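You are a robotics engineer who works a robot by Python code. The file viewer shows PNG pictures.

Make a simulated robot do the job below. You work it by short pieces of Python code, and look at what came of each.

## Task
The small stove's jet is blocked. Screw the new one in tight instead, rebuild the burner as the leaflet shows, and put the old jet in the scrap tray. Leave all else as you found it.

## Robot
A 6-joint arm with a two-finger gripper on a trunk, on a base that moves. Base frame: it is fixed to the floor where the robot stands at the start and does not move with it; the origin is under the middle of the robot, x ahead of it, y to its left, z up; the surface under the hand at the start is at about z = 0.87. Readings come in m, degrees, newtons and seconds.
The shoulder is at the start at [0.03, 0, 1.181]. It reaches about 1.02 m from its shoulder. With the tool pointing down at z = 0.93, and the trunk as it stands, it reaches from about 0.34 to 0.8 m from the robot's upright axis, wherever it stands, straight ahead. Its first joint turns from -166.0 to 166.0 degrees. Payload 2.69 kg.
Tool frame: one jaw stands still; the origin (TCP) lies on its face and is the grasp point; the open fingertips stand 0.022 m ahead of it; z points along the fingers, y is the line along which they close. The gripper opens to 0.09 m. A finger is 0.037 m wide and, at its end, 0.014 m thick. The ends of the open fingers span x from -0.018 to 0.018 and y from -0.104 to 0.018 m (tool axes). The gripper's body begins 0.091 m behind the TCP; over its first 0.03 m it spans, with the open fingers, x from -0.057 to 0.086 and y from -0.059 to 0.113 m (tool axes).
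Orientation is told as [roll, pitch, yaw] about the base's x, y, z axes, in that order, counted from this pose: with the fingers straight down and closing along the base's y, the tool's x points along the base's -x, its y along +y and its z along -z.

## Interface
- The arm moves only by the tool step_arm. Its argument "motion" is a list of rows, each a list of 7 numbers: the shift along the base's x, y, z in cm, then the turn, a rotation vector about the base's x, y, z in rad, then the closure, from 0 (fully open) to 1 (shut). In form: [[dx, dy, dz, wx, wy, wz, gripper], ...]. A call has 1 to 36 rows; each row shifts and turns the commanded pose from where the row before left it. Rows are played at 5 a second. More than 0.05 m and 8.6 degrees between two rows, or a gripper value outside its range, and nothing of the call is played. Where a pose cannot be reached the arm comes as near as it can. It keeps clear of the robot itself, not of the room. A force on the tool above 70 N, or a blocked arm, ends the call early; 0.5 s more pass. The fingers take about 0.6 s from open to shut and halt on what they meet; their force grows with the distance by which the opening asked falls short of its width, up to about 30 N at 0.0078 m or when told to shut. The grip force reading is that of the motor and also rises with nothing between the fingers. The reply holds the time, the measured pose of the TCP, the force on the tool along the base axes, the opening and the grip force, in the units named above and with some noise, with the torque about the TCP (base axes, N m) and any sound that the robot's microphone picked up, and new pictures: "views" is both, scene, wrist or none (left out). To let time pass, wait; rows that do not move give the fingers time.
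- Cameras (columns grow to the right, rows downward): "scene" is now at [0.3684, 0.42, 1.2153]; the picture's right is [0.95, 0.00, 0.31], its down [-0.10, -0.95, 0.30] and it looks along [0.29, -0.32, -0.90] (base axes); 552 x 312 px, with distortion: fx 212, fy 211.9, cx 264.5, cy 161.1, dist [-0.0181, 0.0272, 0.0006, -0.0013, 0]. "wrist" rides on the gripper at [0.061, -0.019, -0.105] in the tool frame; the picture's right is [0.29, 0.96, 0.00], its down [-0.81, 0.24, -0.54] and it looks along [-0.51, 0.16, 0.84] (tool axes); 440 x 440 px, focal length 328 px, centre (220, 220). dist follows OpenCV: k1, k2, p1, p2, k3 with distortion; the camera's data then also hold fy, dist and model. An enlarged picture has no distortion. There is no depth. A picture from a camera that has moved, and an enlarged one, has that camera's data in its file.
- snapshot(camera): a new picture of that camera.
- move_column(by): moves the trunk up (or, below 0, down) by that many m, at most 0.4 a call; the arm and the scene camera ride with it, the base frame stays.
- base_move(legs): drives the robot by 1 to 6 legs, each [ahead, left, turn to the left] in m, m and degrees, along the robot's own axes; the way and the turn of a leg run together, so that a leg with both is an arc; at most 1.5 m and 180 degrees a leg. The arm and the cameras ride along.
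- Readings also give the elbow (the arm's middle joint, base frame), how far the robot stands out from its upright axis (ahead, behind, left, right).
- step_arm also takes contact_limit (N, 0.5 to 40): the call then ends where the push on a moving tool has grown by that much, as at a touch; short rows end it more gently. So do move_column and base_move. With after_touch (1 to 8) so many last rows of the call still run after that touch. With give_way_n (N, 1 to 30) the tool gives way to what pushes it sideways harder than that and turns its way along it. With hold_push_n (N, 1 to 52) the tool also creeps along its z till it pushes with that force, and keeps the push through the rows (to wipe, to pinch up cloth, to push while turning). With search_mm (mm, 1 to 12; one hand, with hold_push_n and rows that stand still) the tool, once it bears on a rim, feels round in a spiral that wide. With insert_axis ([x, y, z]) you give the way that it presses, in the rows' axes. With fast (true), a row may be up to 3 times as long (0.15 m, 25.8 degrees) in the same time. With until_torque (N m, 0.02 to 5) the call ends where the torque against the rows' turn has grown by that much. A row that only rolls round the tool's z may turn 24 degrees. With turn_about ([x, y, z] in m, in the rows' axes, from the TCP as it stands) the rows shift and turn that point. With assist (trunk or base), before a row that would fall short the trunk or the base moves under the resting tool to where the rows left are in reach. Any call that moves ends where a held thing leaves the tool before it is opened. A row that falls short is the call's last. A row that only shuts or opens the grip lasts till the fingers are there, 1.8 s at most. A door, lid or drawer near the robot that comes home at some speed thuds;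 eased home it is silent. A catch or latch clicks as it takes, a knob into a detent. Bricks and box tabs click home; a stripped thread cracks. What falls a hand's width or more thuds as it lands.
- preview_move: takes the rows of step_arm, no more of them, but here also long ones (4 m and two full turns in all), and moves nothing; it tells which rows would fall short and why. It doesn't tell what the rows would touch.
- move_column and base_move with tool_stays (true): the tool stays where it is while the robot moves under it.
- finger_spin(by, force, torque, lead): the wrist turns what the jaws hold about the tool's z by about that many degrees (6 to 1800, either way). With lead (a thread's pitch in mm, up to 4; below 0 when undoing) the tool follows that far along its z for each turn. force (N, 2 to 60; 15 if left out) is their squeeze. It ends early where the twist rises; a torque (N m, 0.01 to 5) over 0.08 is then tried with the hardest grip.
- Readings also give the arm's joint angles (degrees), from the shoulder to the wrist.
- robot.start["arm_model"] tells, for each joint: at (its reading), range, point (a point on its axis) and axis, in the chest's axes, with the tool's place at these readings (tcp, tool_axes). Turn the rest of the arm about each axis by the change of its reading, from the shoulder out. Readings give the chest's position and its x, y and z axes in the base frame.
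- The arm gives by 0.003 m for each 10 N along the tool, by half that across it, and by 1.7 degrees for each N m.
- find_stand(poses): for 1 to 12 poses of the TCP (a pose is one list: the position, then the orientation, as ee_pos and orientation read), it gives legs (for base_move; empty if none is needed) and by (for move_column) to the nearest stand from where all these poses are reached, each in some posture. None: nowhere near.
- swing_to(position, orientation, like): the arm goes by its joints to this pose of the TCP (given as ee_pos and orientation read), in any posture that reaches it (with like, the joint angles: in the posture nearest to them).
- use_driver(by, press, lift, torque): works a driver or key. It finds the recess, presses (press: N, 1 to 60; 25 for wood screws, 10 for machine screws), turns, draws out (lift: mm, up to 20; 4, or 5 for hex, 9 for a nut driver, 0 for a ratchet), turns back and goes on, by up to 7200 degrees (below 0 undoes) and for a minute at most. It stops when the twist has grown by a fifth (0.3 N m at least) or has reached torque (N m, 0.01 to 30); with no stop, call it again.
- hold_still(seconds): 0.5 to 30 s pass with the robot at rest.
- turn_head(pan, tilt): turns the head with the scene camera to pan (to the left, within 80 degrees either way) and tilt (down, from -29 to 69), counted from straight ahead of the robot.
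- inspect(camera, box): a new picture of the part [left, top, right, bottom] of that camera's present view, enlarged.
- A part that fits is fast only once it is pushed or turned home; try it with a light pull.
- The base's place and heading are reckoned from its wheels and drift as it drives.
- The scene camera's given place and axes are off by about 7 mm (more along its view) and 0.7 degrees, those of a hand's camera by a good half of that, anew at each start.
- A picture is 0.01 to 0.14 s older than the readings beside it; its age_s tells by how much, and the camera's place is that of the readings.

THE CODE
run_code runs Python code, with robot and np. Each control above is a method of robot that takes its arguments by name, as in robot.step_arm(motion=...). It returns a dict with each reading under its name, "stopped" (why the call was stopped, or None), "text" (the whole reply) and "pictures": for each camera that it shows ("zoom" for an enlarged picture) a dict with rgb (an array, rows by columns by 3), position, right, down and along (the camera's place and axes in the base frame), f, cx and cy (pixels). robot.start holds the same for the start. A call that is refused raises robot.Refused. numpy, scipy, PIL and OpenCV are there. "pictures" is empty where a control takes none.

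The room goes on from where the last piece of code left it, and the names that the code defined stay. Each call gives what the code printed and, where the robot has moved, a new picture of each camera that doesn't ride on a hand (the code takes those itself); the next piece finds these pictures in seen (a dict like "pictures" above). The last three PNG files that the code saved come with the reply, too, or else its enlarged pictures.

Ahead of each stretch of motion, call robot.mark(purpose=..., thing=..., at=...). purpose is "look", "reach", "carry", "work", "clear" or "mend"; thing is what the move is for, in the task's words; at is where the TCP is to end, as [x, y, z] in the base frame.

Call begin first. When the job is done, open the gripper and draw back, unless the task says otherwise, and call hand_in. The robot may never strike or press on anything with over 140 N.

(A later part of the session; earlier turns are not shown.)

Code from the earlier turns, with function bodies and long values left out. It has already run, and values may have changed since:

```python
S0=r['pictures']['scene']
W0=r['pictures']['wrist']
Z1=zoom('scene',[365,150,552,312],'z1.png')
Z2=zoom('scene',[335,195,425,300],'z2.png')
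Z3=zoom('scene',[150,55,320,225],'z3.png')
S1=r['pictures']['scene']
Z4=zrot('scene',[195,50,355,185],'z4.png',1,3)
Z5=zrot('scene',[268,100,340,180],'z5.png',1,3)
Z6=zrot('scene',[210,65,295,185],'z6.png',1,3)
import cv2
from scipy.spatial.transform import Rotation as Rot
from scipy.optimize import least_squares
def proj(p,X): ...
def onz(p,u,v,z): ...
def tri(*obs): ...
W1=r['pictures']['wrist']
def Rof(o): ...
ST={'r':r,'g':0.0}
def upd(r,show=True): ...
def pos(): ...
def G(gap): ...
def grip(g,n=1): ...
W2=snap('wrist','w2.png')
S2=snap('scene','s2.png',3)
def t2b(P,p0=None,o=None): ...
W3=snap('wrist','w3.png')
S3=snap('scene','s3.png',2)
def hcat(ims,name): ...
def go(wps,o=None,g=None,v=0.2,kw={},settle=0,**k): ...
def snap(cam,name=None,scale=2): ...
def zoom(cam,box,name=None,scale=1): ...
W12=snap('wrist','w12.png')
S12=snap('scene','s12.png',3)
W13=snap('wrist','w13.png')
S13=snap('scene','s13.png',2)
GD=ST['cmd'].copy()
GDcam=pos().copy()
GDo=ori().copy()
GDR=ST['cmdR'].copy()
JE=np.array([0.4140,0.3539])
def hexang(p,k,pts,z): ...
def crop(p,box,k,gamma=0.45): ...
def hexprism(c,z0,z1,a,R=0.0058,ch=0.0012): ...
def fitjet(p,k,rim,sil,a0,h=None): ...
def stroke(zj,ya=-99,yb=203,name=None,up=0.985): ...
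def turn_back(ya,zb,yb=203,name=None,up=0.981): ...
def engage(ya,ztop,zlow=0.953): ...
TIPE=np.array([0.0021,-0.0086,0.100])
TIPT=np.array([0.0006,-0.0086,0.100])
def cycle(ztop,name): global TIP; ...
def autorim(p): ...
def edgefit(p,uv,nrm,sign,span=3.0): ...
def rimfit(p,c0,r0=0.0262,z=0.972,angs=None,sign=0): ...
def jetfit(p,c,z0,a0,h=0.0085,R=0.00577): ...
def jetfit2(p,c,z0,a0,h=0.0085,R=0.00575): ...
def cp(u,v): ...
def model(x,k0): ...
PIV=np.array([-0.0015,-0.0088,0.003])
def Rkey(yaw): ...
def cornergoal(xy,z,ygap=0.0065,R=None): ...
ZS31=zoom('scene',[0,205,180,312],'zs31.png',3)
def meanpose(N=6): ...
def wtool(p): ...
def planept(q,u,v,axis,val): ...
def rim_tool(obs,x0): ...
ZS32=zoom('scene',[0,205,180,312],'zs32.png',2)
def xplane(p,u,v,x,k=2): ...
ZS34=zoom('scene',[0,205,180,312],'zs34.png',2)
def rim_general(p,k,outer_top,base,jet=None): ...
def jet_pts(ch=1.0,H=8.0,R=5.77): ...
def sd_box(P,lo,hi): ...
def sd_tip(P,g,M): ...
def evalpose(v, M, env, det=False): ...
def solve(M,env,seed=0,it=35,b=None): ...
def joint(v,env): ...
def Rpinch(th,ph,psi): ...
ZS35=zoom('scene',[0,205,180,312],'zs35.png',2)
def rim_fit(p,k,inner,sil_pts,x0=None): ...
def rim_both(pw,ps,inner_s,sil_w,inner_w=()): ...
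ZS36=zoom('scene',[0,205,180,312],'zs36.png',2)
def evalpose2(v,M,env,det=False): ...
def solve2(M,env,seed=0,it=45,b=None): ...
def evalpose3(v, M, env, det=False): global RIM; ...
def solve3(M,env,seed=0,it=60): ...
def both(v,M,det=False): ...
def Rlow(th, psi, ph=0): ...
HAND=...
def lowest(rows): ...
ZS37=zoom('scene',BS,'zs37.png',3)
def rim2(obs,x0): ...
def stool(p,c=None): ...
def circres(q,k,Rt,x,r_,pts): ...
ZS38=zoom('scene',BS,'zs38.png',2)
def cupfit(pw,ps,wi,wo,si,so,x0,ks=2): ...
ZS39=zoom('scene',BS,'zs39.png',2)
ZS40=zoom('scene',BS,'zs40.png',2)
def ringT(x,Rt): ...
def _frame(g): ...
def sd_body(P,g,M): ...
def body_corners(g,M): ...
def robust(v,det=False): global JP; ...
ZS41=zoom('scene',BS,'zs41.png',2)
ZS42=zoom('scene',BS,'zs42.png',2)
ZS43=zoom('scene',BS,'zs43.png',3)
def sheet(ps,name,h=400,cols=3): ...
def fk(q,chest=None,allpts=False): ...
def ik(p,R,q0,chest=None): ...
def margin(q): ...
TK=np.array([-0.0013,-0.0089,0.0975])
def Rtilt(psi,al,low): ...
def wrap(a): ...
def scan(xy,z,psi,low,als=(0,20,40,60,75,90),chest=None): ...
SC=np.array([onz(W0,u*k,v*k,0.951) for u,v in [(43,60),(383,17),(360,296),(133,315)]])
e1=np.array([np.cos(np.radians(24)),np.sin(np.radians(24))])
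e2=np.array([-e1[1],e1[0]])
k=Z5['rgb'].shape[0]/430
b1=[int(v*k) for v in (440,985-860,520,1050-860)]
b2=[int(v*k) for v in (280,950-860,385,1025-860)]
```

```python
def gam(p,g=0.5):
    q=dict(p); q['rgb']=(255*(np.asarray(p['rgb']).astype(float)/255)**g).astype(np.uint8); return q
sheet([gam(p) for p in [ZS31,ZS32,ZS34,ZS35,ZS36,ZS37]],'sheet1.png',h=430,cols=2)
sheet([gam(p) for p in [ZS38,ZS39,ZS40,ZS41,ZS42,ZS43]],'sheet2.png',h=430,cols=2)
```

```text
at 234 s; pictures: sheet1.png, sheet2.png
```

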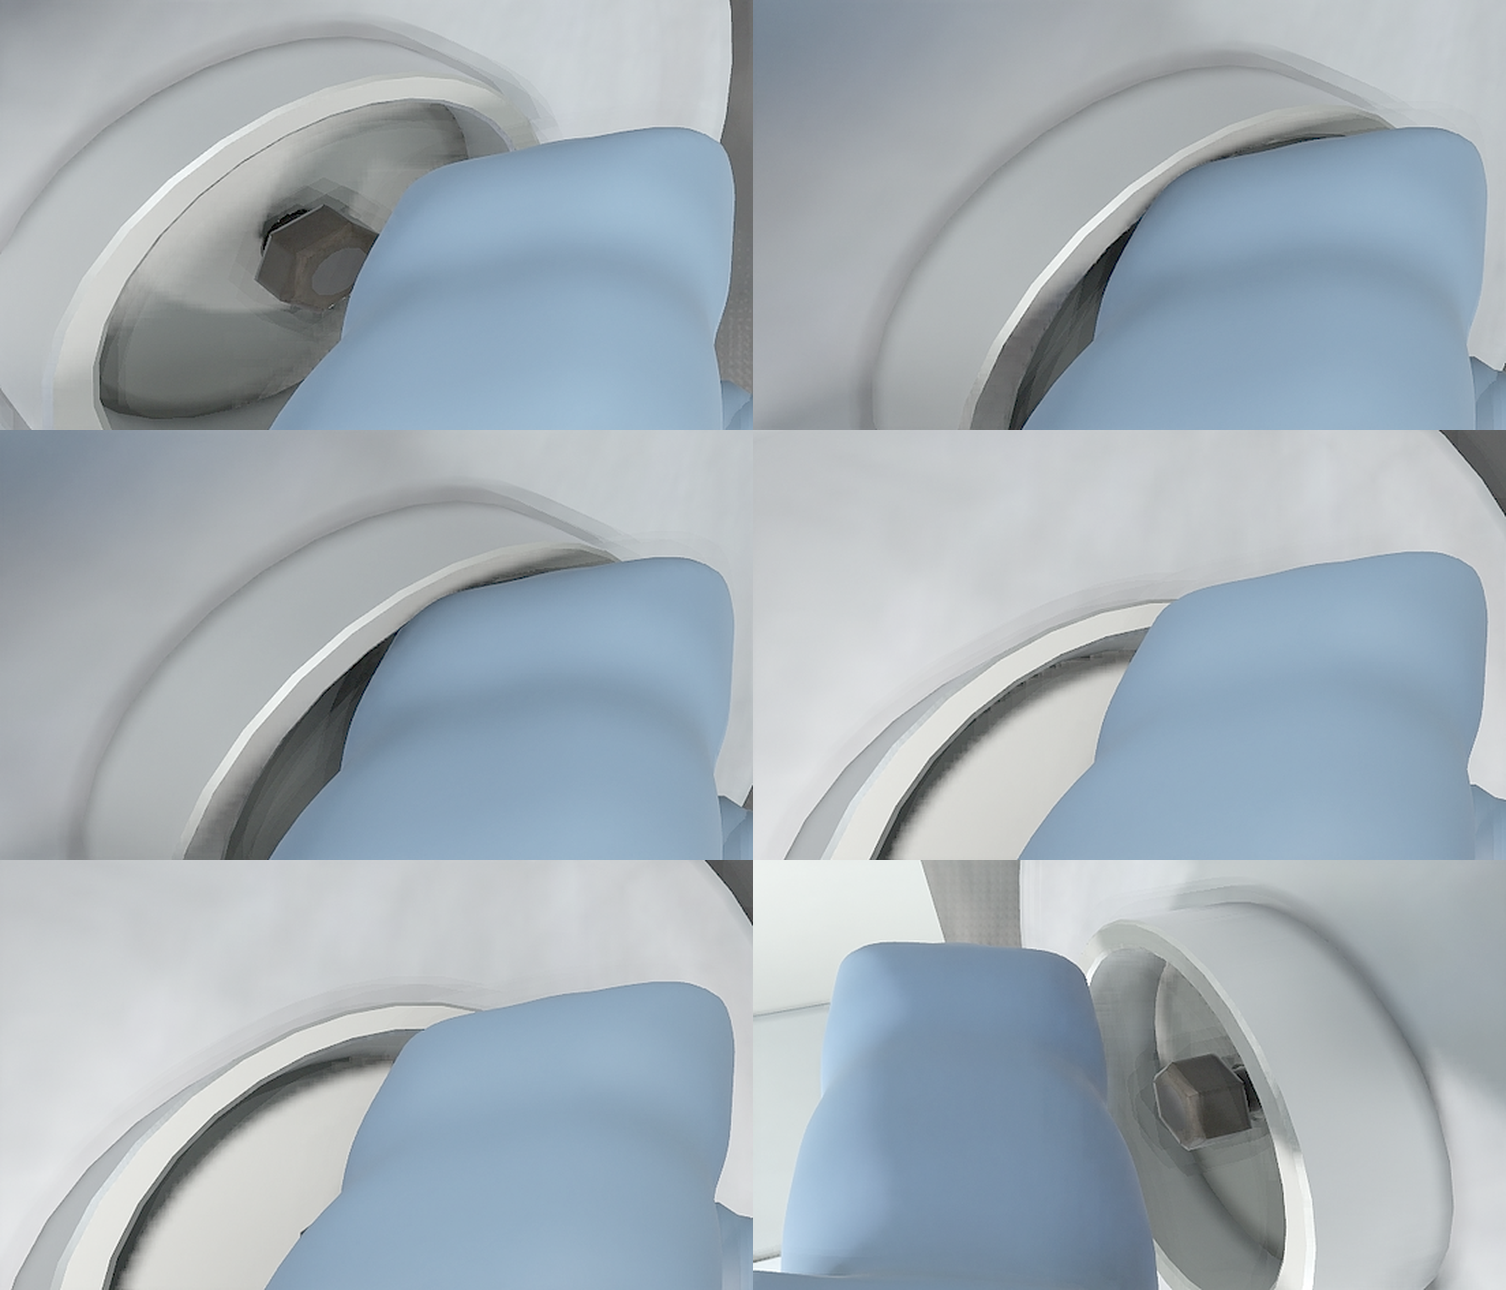

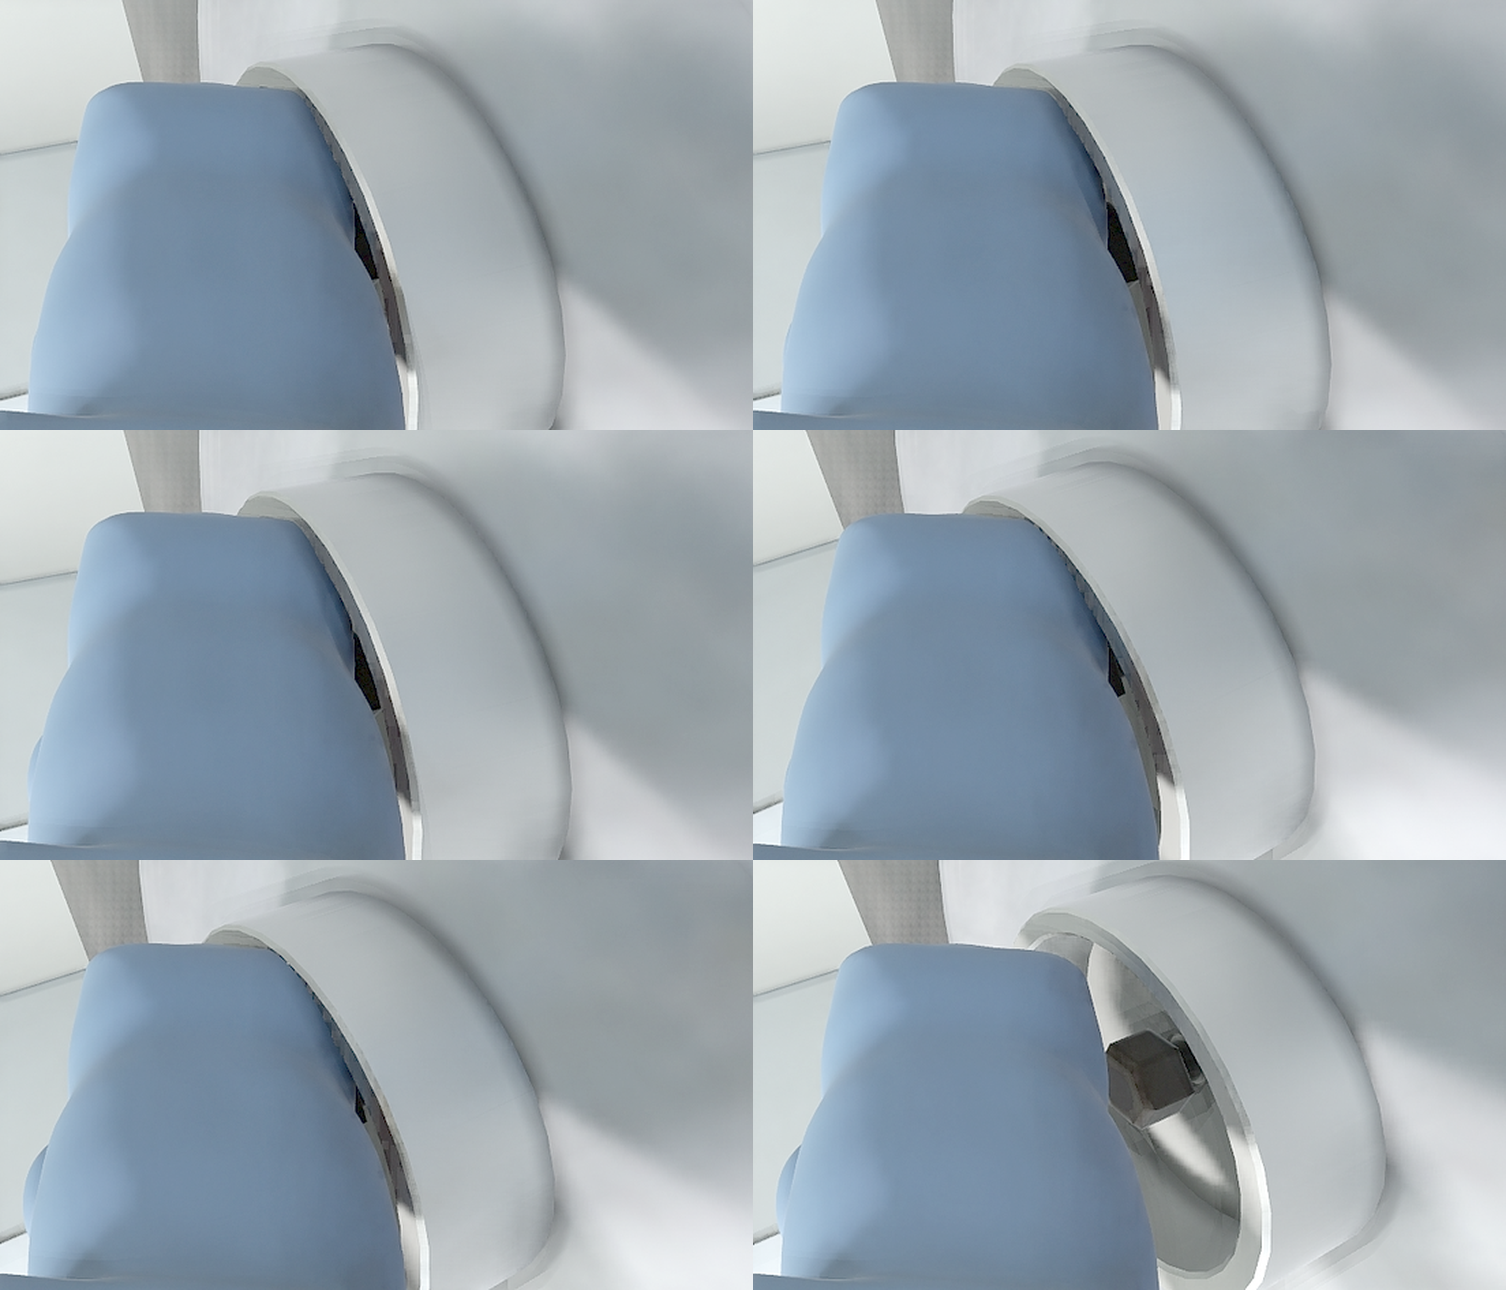

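```python
def avgzoom(cam,box,n=6):
    ps=[zoom(cam,box) for _ in range(n)]
    q=dict(ps[0]); q['rgb']=np.mean([np.asarray(p['rgb']).astype(float) for p in ps],0); return q
ZA=avgzoom('scene',[300,226,392,278])
crop(ZA,[60,20,460,300],3,0.45).save('za.png')
```

```text
at 234 s; pictures: za.png
```

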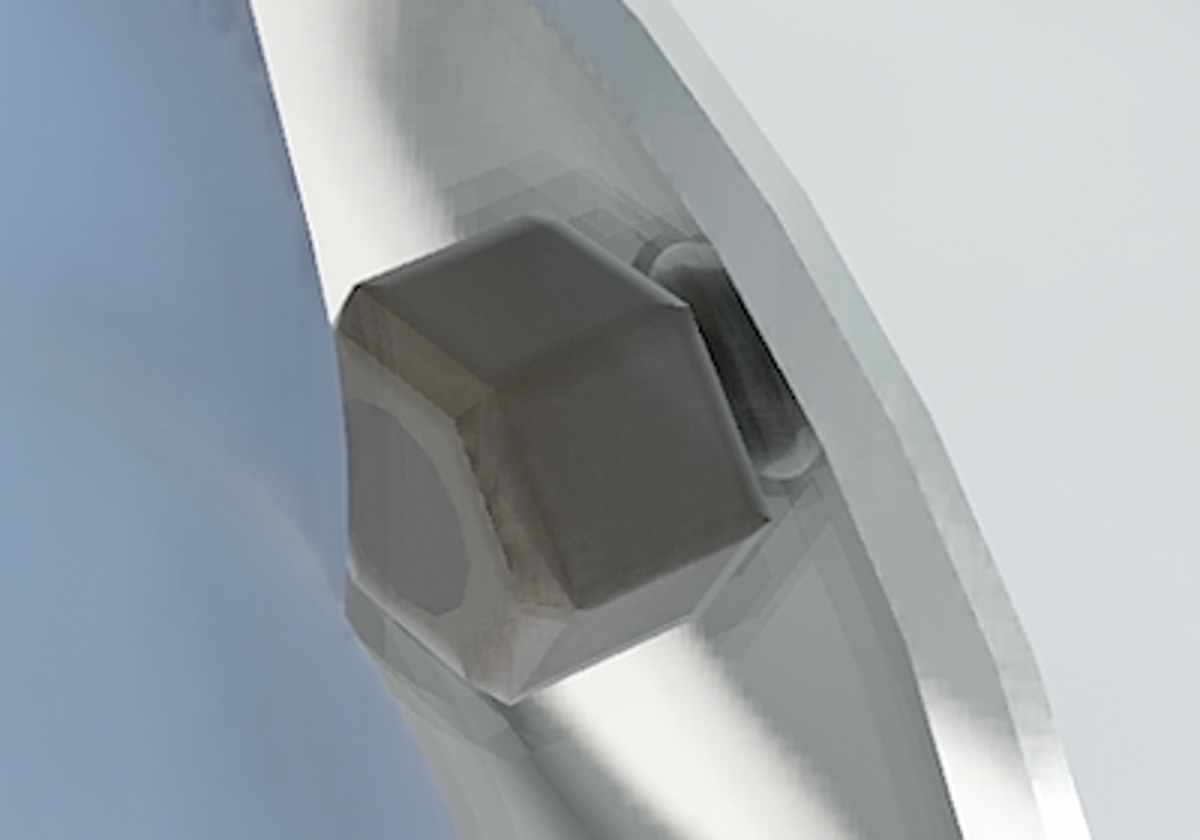

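```python
qn=np.array(ST['r']['joint angles']); 
print(GD,GDo,GDR if 'GDR' in globals() else None, GDcam)
print(HAND.round(3))
def toE(P): P=np.atleast_2d(P); return np.c_[(P[:,:2]-JE)@e1,(P[:,:2]-JE)@e2,P[:,2]]
pl=ST['cmd']+[0.0,0,0.07]
q1,e=ik(pl,ST['cmdR'],qn); print(q1.round(),e)
pH=np.array([0.7545,0.0541,1.045]); q2,e=ik(pH,Rof([0,0,-66.4]),[-4,50,0,60,0,70,70]); print(q2.round(),e)
for t in np.linspace(0,1,11):
    q=q1+(q2-q1)*t; p_,R_=fk(q); Hh=toE(p_+HAND@R_.T)
    print(round(t,1),p_.round(3),'z axis',R_[:,2].round(2),'min z',Hh[:,2].min().round(3),'max e1',Hh[:,0].max().round(3))
```

```text
[0.7545 0.0541 0.9825] [ -0.1155  -0.003  -66.8489] [[-0.4003  0.9164 -0.    ]
 [ 0.9164  0.4003 -0.    ]
 [ 0.     -0.     -1.    ]] [0.754  0.0552 0.9842]
[[-0.057 -0.059 -0.091]
 [-0.057 -0.059 -0.121]
 [-0.057  0.113 -0.091]
 [-0.057  0.113 -0.121]
 [ 0.086 -0.059 -0.091]
 [ 0.086 -0.059 -0.121]
 [ 0.086  0.113 -0.091]
 [ 0.086  0.113 -0.121]
 [-0.018 -0.035  0.022]
 [-0.018 -0.035 -0.03 ]
 [-0.018  0.014  0.022]
 [-0.018  0.014 -0.03 ]
 [ 0.018 -0.035  0.022]
 [ 0.018 -0.035 -0.03 ]
 [ 0.018  0.014  0.022]
 [ 0.018  0.014 -0.03 ]
 [ 0.075  0.    -0.15 ]
 [ 0.075  0.    -0.25 ]
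 [ 0.053  0.053 -0.15 ]
 [ 0.053  0.053 -0.25 ]
 [ 0.     0.075 -0.15 ]
 [ 0.     0.075 -0.25 ]
 [-0.053  0.053 -0.15 ]
 [-0.053  0.053 -0.25 ]
 [-0.075  0.    -0.15 ]
 [-0.075  0.    -0.25 ]
 [-0.053 -0.053 -0.15 ]
 [-0.053 -0.053 -0.25 ]
 [-0.    -0.075 -0.15 ]
 [-0.    -0.075 -0.25 ]
 [ 0.053 -0.053 -0.15 ]
 [ 0.053 -0.053 -0.25 ]
 [-0.04   0.125 -0.05 ]
 [-0.04   0.125 -0.17 ]
 [ 0.04   0.125 -0.05 ]
 [ 0.04   0.125 -0.17 ]]
[-33.  24.   0. 143. 153.  49.  10.] 3.4272945590681176e-13
[-4. 57.  0. 53. -0. 70. 71.] 4.912696186657991e-14
0.0 [0.417 0.346 1.064] z axis [ 0.49  0.73 -0.49] min z 1.037 max e1 0.044
0.1 [0.448 0.385 1.085] z axis [ 0.38  0.83 -0.41] min z 1.059 max e1 0.104
0.2 [0.474 0.408 1.099] z axis [ 0.26  0.9  -0.36] min z 1.075 max e1 0.152
0.3 [0.497 0.416 1.105] z axis [ 0.12  0.92 -0.37] min z 1.079 max e1 0.19
0.4 [0.521 0.408 1.102] z axis [ 0.    0.91 -0.42] min z 1.073 max e1 0.22
0.5 [0.548 0.385 1.09 ] z axis [-0.09  0.86 -0.51] min z 1.059 max e1 0.243
0.6 [0.581 0.346 1.073] z axis [-0.15  0.76 -0.63] min z 1.041 max e1 0.265
0.7 [0.62  0.292 1.055] z axis [-0.17  0.62 -0.76] min z 1.023 max e1 0.284
0.8 [0.664 0.224 1.042] z axis [-0.14  0.45 -0.88] min z 1.011 max e1 0.3
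0.9 [0.71  0.144 1.037] z axis [-0.08  0.24 -0.97] min z 1.01 max e1 0.31
1.0 [0.754 0.054 1.045] z axis [-0. -0. -1.] min z 1.023 max e1 0.314
at 234 s; pictures: none, as the robot has not moved
```

```python
robot.mark(purpose='reach',thing='socket key',at=[0.7545,0.0541,0.983])
go([ST['cmd']+[0,0,0.07]],g=G(0.032),v=0.15)
r=robot.swing_to(position=[0.7545,0.0541,1.04],orientation=[0,0,-66.4],like=[-4,57,0,53,0,70,71]); upd(r); 
ST['cmd']=np.array([0.7545,0.0541,1.04]); ST['cmdR']=Rof([0,0,-66.4])
W50=snap('wrist','w50.png',2); S50=snap('scene','s50.png',2); print(W50['tcp'],W50['o'],W12['tcp'] if 'tcp' in W12 else None)
```

```text
t: 235.2 | ee_pos: [0.4159, 0.3474, 1.0631] | orientation: [-5.4, 61.0, -130.2] | wrist_force: [-0.1, 0.7, -1.2] | wrist_torque: [-0.01, 0.01, 0.01] | finger_gap: 0.0314 | finger_force: 0.0 | joint angles: [-33.0, 23.4, 0.0, 143.9, 153.5, 49.5, 9.4]
   > joints allow a turn about the tool's z of: [160.0, -180.0]
  cmd [0.417  0.3465 1.0641] cam pose [0.4174 0.3462 1.0655] [  -5.3202   60.896  -130.2169]
t: 239.9 | ee_pos: [0.7543, 0.0552, 1.0402] | orientation: [-0.3, 0.0, -66.2] | wrist_force: [0.3, 0.0, 0.1] | wrist_torque: [-0.01, 0.01, -0.04] | finger_gap: 0.0314 | finger_force: 0.2 | joint angles: [-4.4, 55.7, 0.0, 54.9, -0.2, 69.3, 70.7]
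[0.7542 0.0559 1.0402] [ -0.2804  -0.0869 -66.0889] [0.7575 0.0545 1.0356]
at 240 s; pictures: scene, w50.png, s50.png
```

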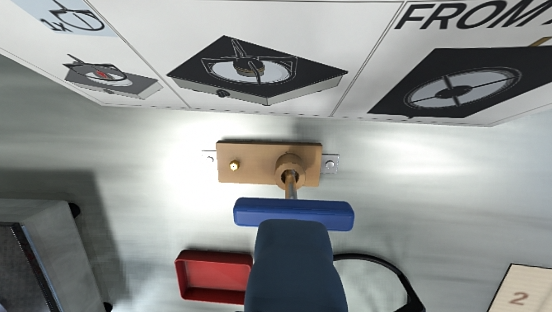

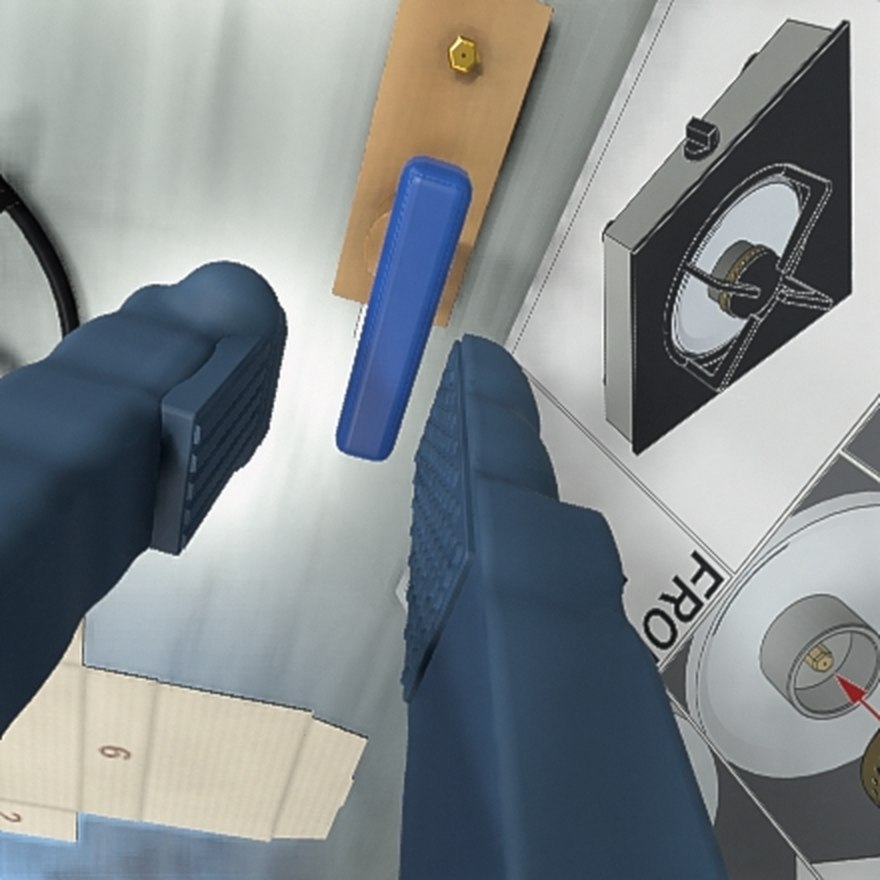

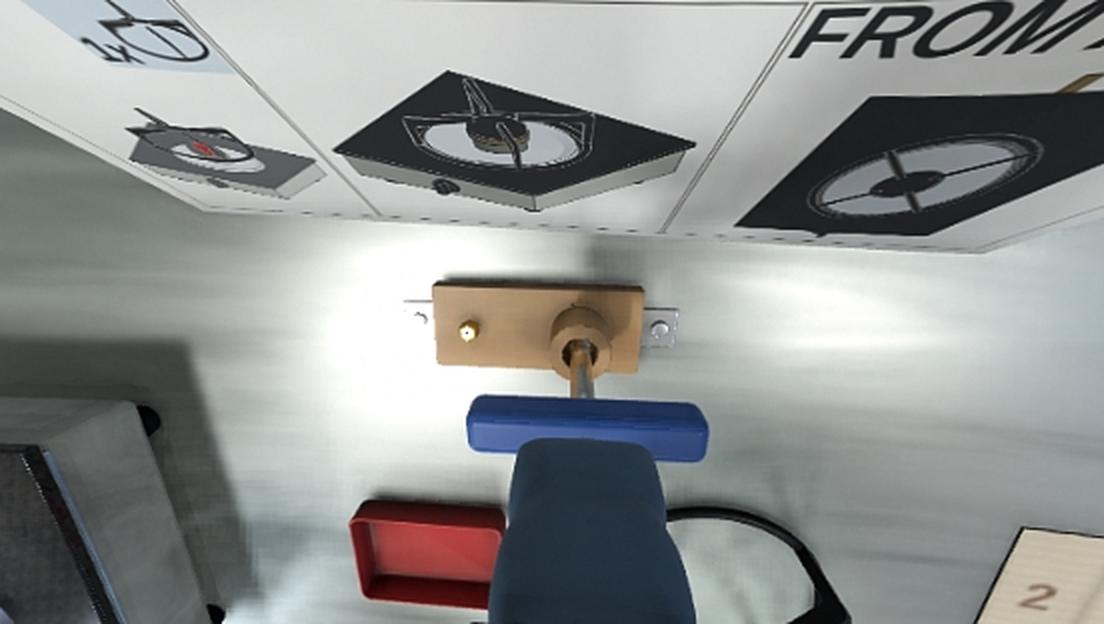

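```python
def bluemask(p):
    a=np.asarray(p['rgb']).astype(float); r_,g_,b_=a[...,0],a[...,1],a[...,2]
    return (b_>1.55*g_-5)&(b_>1.9*r_)&(b_>55)
def handlefit(ps,x0):
    from scipy.spatial import ConvexHull
    obs=[]
    for p,pt in ps:
        m=bluemask(p).astype(np.uint8); m=cv2.morphologyEx(m,cv2.MORPH_CLOSE,np.ones((5,5),np.uint8))
        cs,_=cv2.findContours(m,cv2.RETR_EXTERNAL,cv2.CHAIN_APPROX_NONE); c=max(cs,key=cv2.contourArea)[:,0].astype(float)
        obs.append((pt,c))
    angs=np.radians(np.arange(0,360,10)); D=np.stack([np.cos(angs),np.sin(angs)],1)
    sph=np.array([[np.cos(a)*np.cos(b),np.sin(a)*np.cos(b),np.sin(b)] for a in np.radians(np.arange(0,360,30)) for b in np.radians([-90,-60,-30,0,30,60,90])])
    def pts(x):
        rr=0.004; P=np.array([[i*(0.042-rr),j*(0.0087-rr),k*(0.00875-rr)] for i in(-1,1) for j in(-1,1) for k in(-1,1)])
        P=(P[:,None]+rr*sph[None]).reshape(-1,3); return P@Rot.from_euler('z',x[3],degrees=True).as_matrix().T+x[:3]
    def f(x): return np.concatenate([(proj(pt,pts(x))@D.T).max(0)-(c@D.T).max(0)-0.4 for pt,c in obs])
    s=least_squares(f,x0,loss='soft_l1',x_scale=[.001,.001,.001,1]); return s.x,np.abs(s.fun).mean()
print(handlefit([(W50,wtool(W50))],[0,-0.009,0.059,0]))
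print(handlefit([(W50,wtool(W50)),(S50,stool(S50))],[0,-0.009,0.059,0]))
W12['kind']='w'; W13['kind']='w'
print('earlier hover',handlefit([(W12,wtool(W12))],[0,-0.009,0.055,0]), 'at grasp', handlefit([(W13,wtool(W13))],[0,-0.009,0.002,0]))
```

```text
(array([-0.0035, -0.0102,  0.0622, -0.1851]), np.float64(0.2236400634869902))
(array([-0.0034, -0.0107,  0.0599,  0.0777]), np.float64(1.1774586809430838))
earlier hover (array([-0.0016, -0.013 ,  0.0573, -2.4999]), np.float64(0.1771434517286345)) at grasp (array([-0.0032, -0.009 ,  0.0039, -0.0121]), np.float64(0.4862824497481346))
at 240 s; pictures: none, as the robot has not moved
```

```python
print(TIPE,TIPT,PIV)
go([[0.7545,0.0541,0.9835]],v=0.1,settle=1)
grip(1.0)
W51=snap('wrist'); print('in hand',handlefit([(W51,wtool(W51))],[0,-0.009,0.002,0]))
robot.mark(purpose='carry',thing='socket key to the old jet',at=[0.4105,0.3625,1.08])
Rk24=Rof([0,0,24]); pj=np.r_[JE,0.9825]-Rk24@TK; print(pj)
go([[0.7545,0.0541,1.06],[0.70,0.11,1.115],pj+[0,0,0.03],pj],o=[0,0,24],v=0.25,ospan=(0.2,0.9),settle=1)
ZS50=zoom('scene',[235,150,335,235],'zs50.png',2); W52=snap('wrist','w52.png',2)
```

```text
[ 0.0021 -0.0086  0.1   ] [ 0.0006 -0.0086  0.1   ] [-0.0015 -0.0088  0.003 ]
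t: 241.2 | ee_pos: [0.7565, 0.0562, 1.0086] | orientation: [1.2, -0.2, -66.2] | wrist_force: [1.1, 2.9, 46.9] | wrist_torque: [0.16, 0.01, -0.01] | finger_gap: 0.0314 | finger_force: 0.0 | joint angles: [-4.3, 58.4, 0.0, 55.4, 0.2, 65.2, 70.5]
   > joints allow a turn about the tool's z of: [100.0, -240.0]
  cmd [0.7545 0.0541 0.9835] cam pose [0.7563 0.057  1.0086] [  0.9609  -0.2475 -66.1737]
t: 241.9 | ee_pos: [0.757, 0.0565, 1.0085] | orientation: [1.3, -0.3, -66.2] | wrist_force: [1.7, 2.3, 46.2] | wrist_torque: [0.2, -0.01, 0.0] | finger_gap: 0.0 | finger_force: 24.2 | joint angles: [-4.3, 58.1, 0.0, 55.8, 0.2, 64.7, 70.5]
   > mean force: [1.53, 2.81, 47.27]
   > joints allow a turn about the tool's z of: [100.0, -240.0]
in hand (array([-0.032 , -0.0021,  0.1984,  9.5261]), np.float64(4.661193819581966))
[0.4092 0.3615 1.08  ]
t: 247.1 | ee_pos: [0.4096, 0.36, 1.0804] | orientation: [-0.2, 0.1, 24.3] | wrist_force: [1.1, -0.5, -0.1] | wrist_torque: [0.01, 0.05, 0.01] | finger_gap: 0.0 | finger_force: 24.0 | joint angles: [-43.6, 25.3, 0.0, 104.8, -0.2, 49.8, 19.5]
   > joints allow a turn about the tool's z of: [150.0, -190.0]
  cmd [0.4092 0.3615 1.08  ] cam pose [0.4093 0.3605 1.0807] [-0.1441  0.0795 24.3308]
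at 247 s; pictures: scene, zs50.png, w52.png
```

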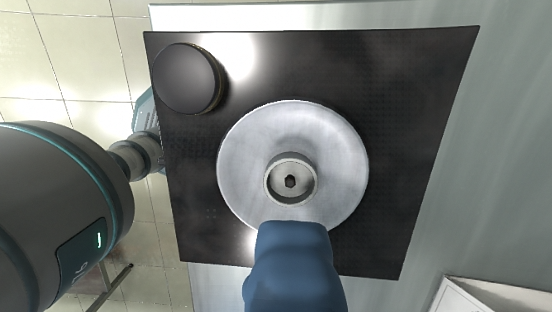

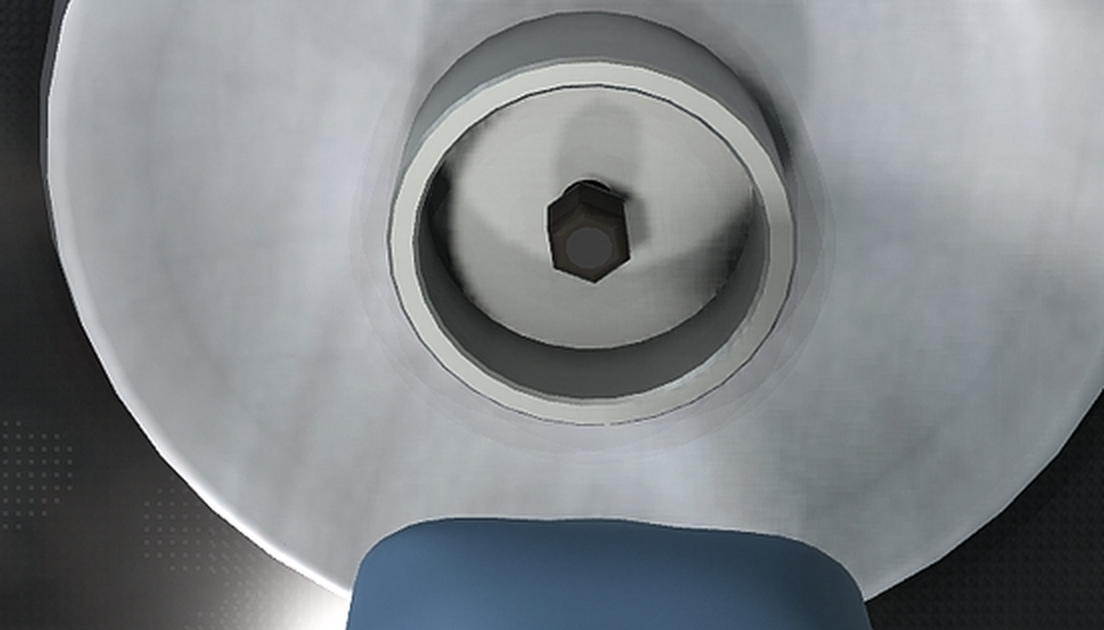

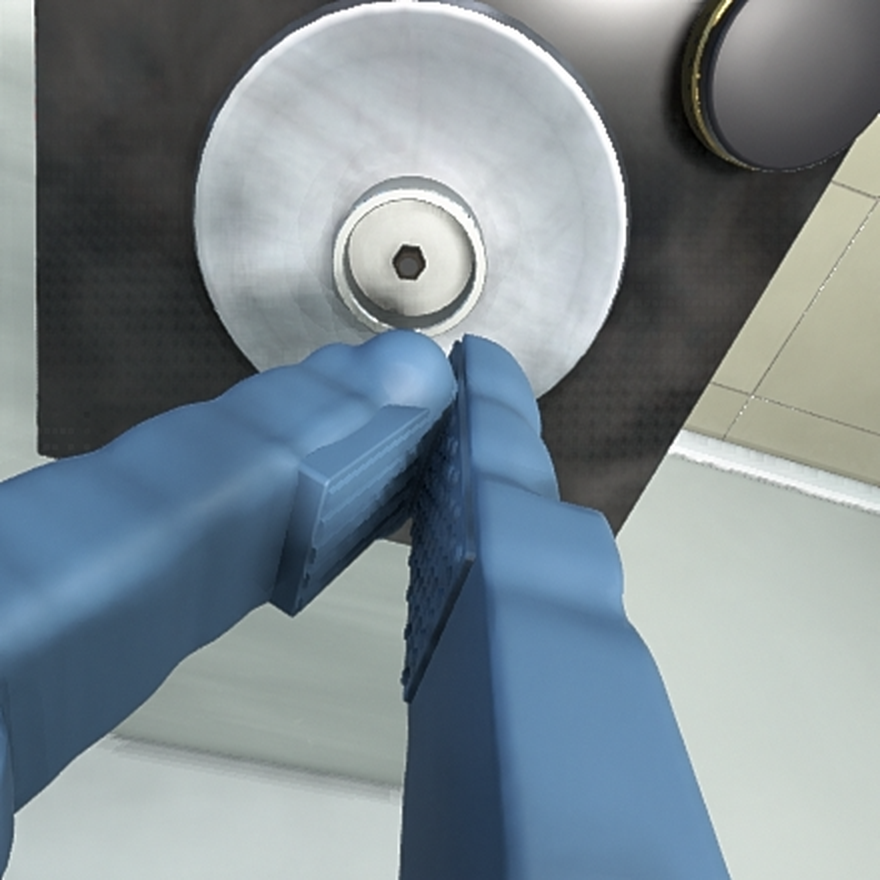

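```python
X,res=tri((wtool(W52),409/2,263/2),(stool(ZS50),589/2,247/2)); print('jet top in tool',X,res,'base',t2b(X,W52['tcp'],W52['o']))
JT24=X.copy(); P24=W52['tcp'].copy()
robot.mark(purpose='mend',thing='socket key',at=[0.7572,0.0553,0.9835])
go([pos()+[0.02,-0.02,0.02],[0.72,0.09,1.08],[0.7572,0.0553,1.03]],o=[0,0,-66.4],g=G(0.034),v=0.25,ospan=(0,0.85),gspan=(0.3,0.8),settle=1)
W53=snap('wrist','w53.png',2); S53=snap('scene','s53.png',2)
print(handlefit([(W53,wtool(W53))],[0,-0.009,0.05,0])); print(handlefit([(W53,wtool(W53)),(S53,stool(S53))],[0,-0.009,0.05,0]))
```

```text
jet top in tool [-0.0025 -0.0103  0.1081] [2.2, 2.2] base [0.4158 0.3519 0.9726]
t: 251.5 | ee_pos: [0.7573, 0.0568, 1.0317] | orientation: [0.0, 0.0, -66.6] | wrist_force: [0.8, -0.6, -0.4] | wrist_torque: [0.02, 0.04, 0.04] | finger_gap: 0.0345 | finger_force: 0.0 | joint angles: [-4.5, 56.6, 0.0, 54.7, 0.0, 68.5, 71.0]
   > joints allow a turn about the tool's z of: [100.0, -240.0]
  cmd [0.7572 0.0553 1.03  ] cam pose [0.7558 0.0571 1.0312] [ -0.0878  -0.0555 -66.5868]
(array([-0.0044, -0.0131,  0.0529, -0.3865]), np.float64(0.22960570788246962))
(array([-0.0042, -0.0135,  0.0504, -0.1398]), np.float64(1.2617925057752872))
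at 251 s; pictures: scene, w53.png, s53.png
```

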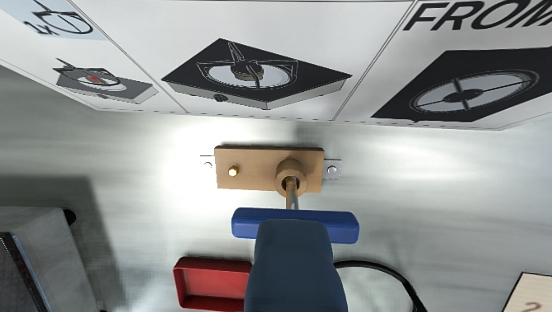

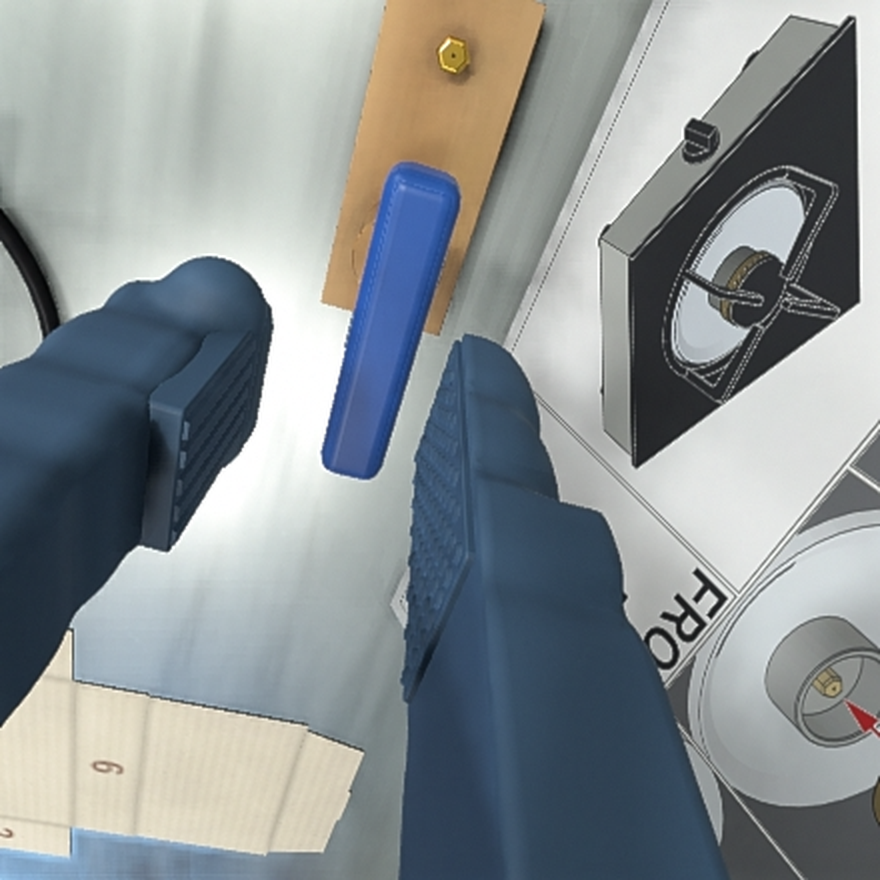

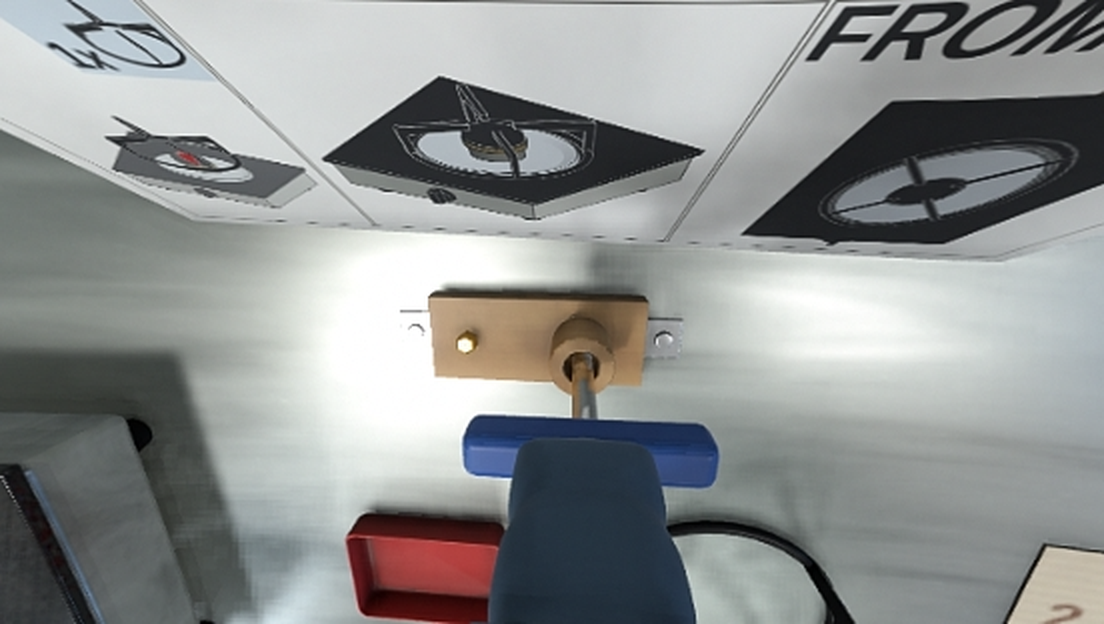

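```python
robot.mark(purpose='reach',thing='socket key',at=[0.7544,0.053,0.9835])
r=go([[0.7572,0.0553,1.002],[0.7546,0.0532,0.9835]],v=0.05,blend=0.005,kw=dict(contact_limit=5))
assert not r['stopped']
W54=snap('wrist'); print('before',handlefit([(W54,wtool(W54))],[0,-0.009,0.002,0]))
r=grip(1.0)
W54=snap('wrist','w54.png',2); print('in hand',handlefit([(W54,wtool(W54))],[0,-0.009,0.002,0]))
```

```text
t: 253.8 | ee_pos: [0.7548, 0.0539, 0.9838] | orientation: [-0.1, 0.0, -66.6] | wrist_force: [0.4, -0.7, 0.5] | wrist_torque: [-0.01, 0.0, 0.01] | finger_gap: 0.0345 | finger_force: 0.0 | joint angles: [-4.2, 59.1, 0.0, 57.1, 0.0, 63.6, 70.8]
   > joints allow a turn about the tool's z of: [100.0, -240.0]
  cmd [0.7546 0.0532 0.9835] cam pose [0.7541 0.0537 0.985 ] [ -0.1081  -0.0692 -66.4789]
before (array([-0.0017, -0.0096,  0.0045, -0.4857]), np.float64(0.4903793926643054))
t: 254.3 | ee_pos: [0.7556, 0.0524, 0.9842] | orientation: [-0.1, 0.0, -66.6] | wrist_force: [0.2, 0.6, 0.0] | wrist_torque: [-0.02, -0.04, 0.0] | finger_gap: 0.0167 | finger_force: 29.5 | joint angles: [-4.2, 59.2, 0.0, 56.8, 0.0, 63.8, 70.8]
   > mean force: [-0.1, 0.08, 0.04]
   > joints allow a turn about the tool's z of: [100.0, -240.0]
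in hand (array([-0.0014, -0.009 ,  0.004 ,  0.034 ]), np.float64(0.49665841652673076))
at 254 s; pictures: scene, w54.png
```

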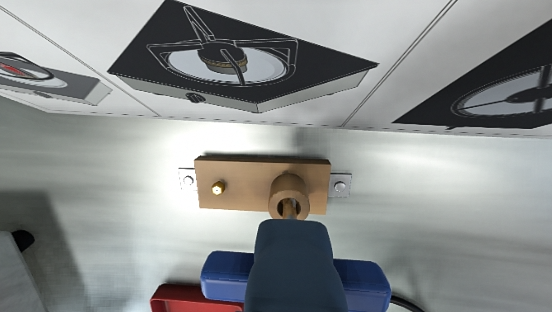

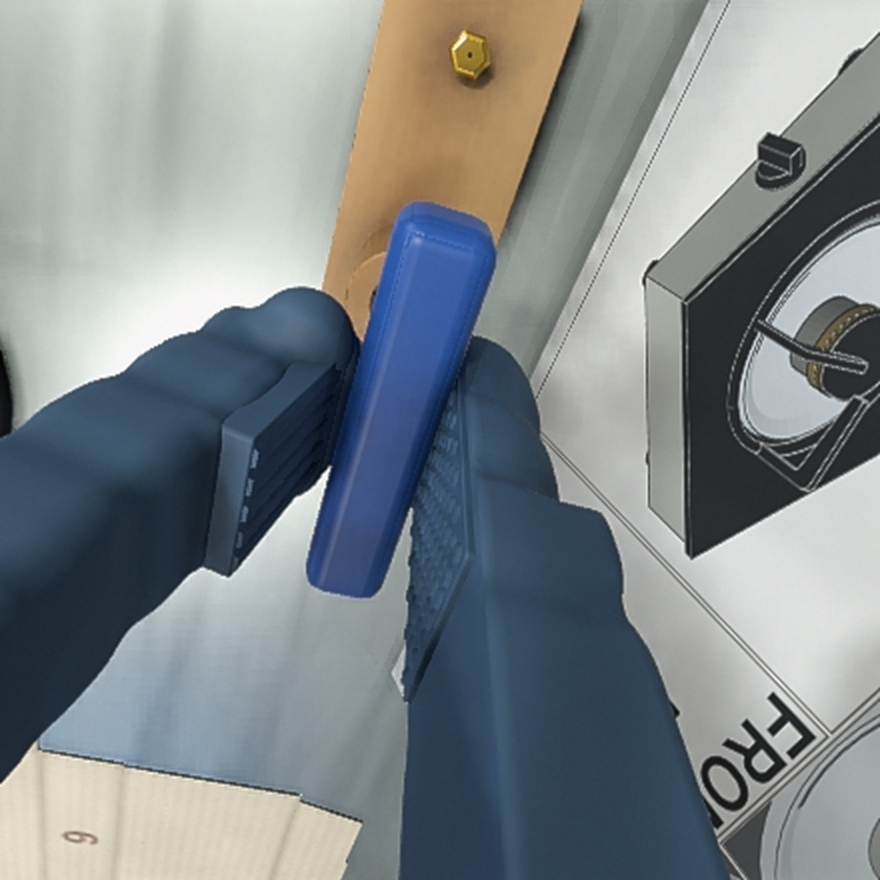

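```python
robot.mark(purpose='carry',thing='socket key to the old jet',at=[0.4105,0.3615,1.08])
TK=np.array([0.0,-0.0089,0.0975])
pj=np.r_[JE,0.9825]-Rk24@TK; print(pj)
r=go([ST['cmd']+[0,0,0.075],[0.70,0.11,1.115],pj+[0,0,0.03],pj],o=[0,0,24],v=0.25,ospan=(0.2,0.9),settle=1)
ZS51=zoom('scene',[240,145,340,230],'zs51.png',2); W55=snap('wrist','w55.png',2)
```

```text
[0.4104 0.362  1.08  ]
t: 259.7 | ee_pos: [0.4081, 0.3618, 1.0826] | orientation: [0.0, 0.1, 23.9] | wrist_force: [0.1, -0.4, -0.4] | wrist_torque: [0.03, 0.03, 0.02] | finger_gap: 0.0167 | finger_force: 30.0 | joint angles: [-43.7, 25.2, 0.0, 104.6, 0.0, 50.0, 19.8]
   > joints allow a turn about the tool's z of: [150.0, -190.0]
  cmd [0.4104 0.362  1.08  ] cam pose [0.4085 0.3628 1.0827] [-0.011  -0.0271 23.9644]
at 260 s; pictures: scene, zs51.png, w55.png
```

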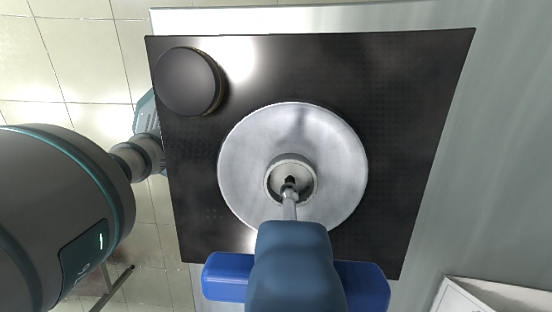

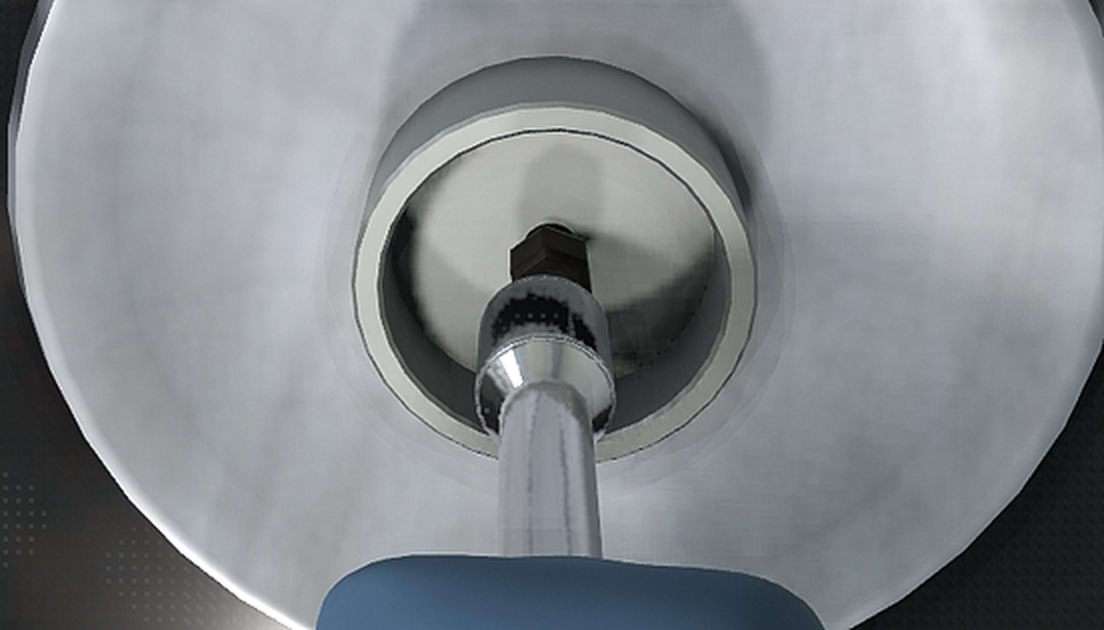

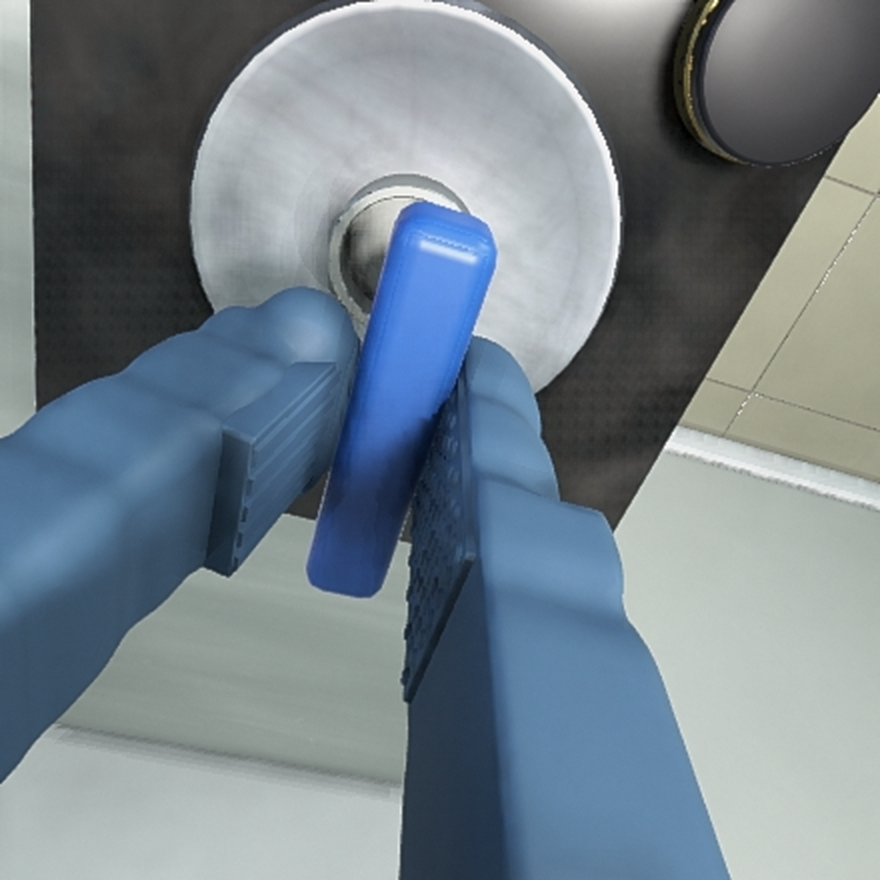

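```python
ZB=avgzoom('scene',[258,148,322,212],4); crop(ZB,[0,0,ZB['rgb'].shape[1],ZB['rgb'].shape[0]],2,0.7).save('zb.png'); print(ZB['rgb'].shape)
```

```text
(315, 552, 3)
at 260 s; pictures: zb.png
```

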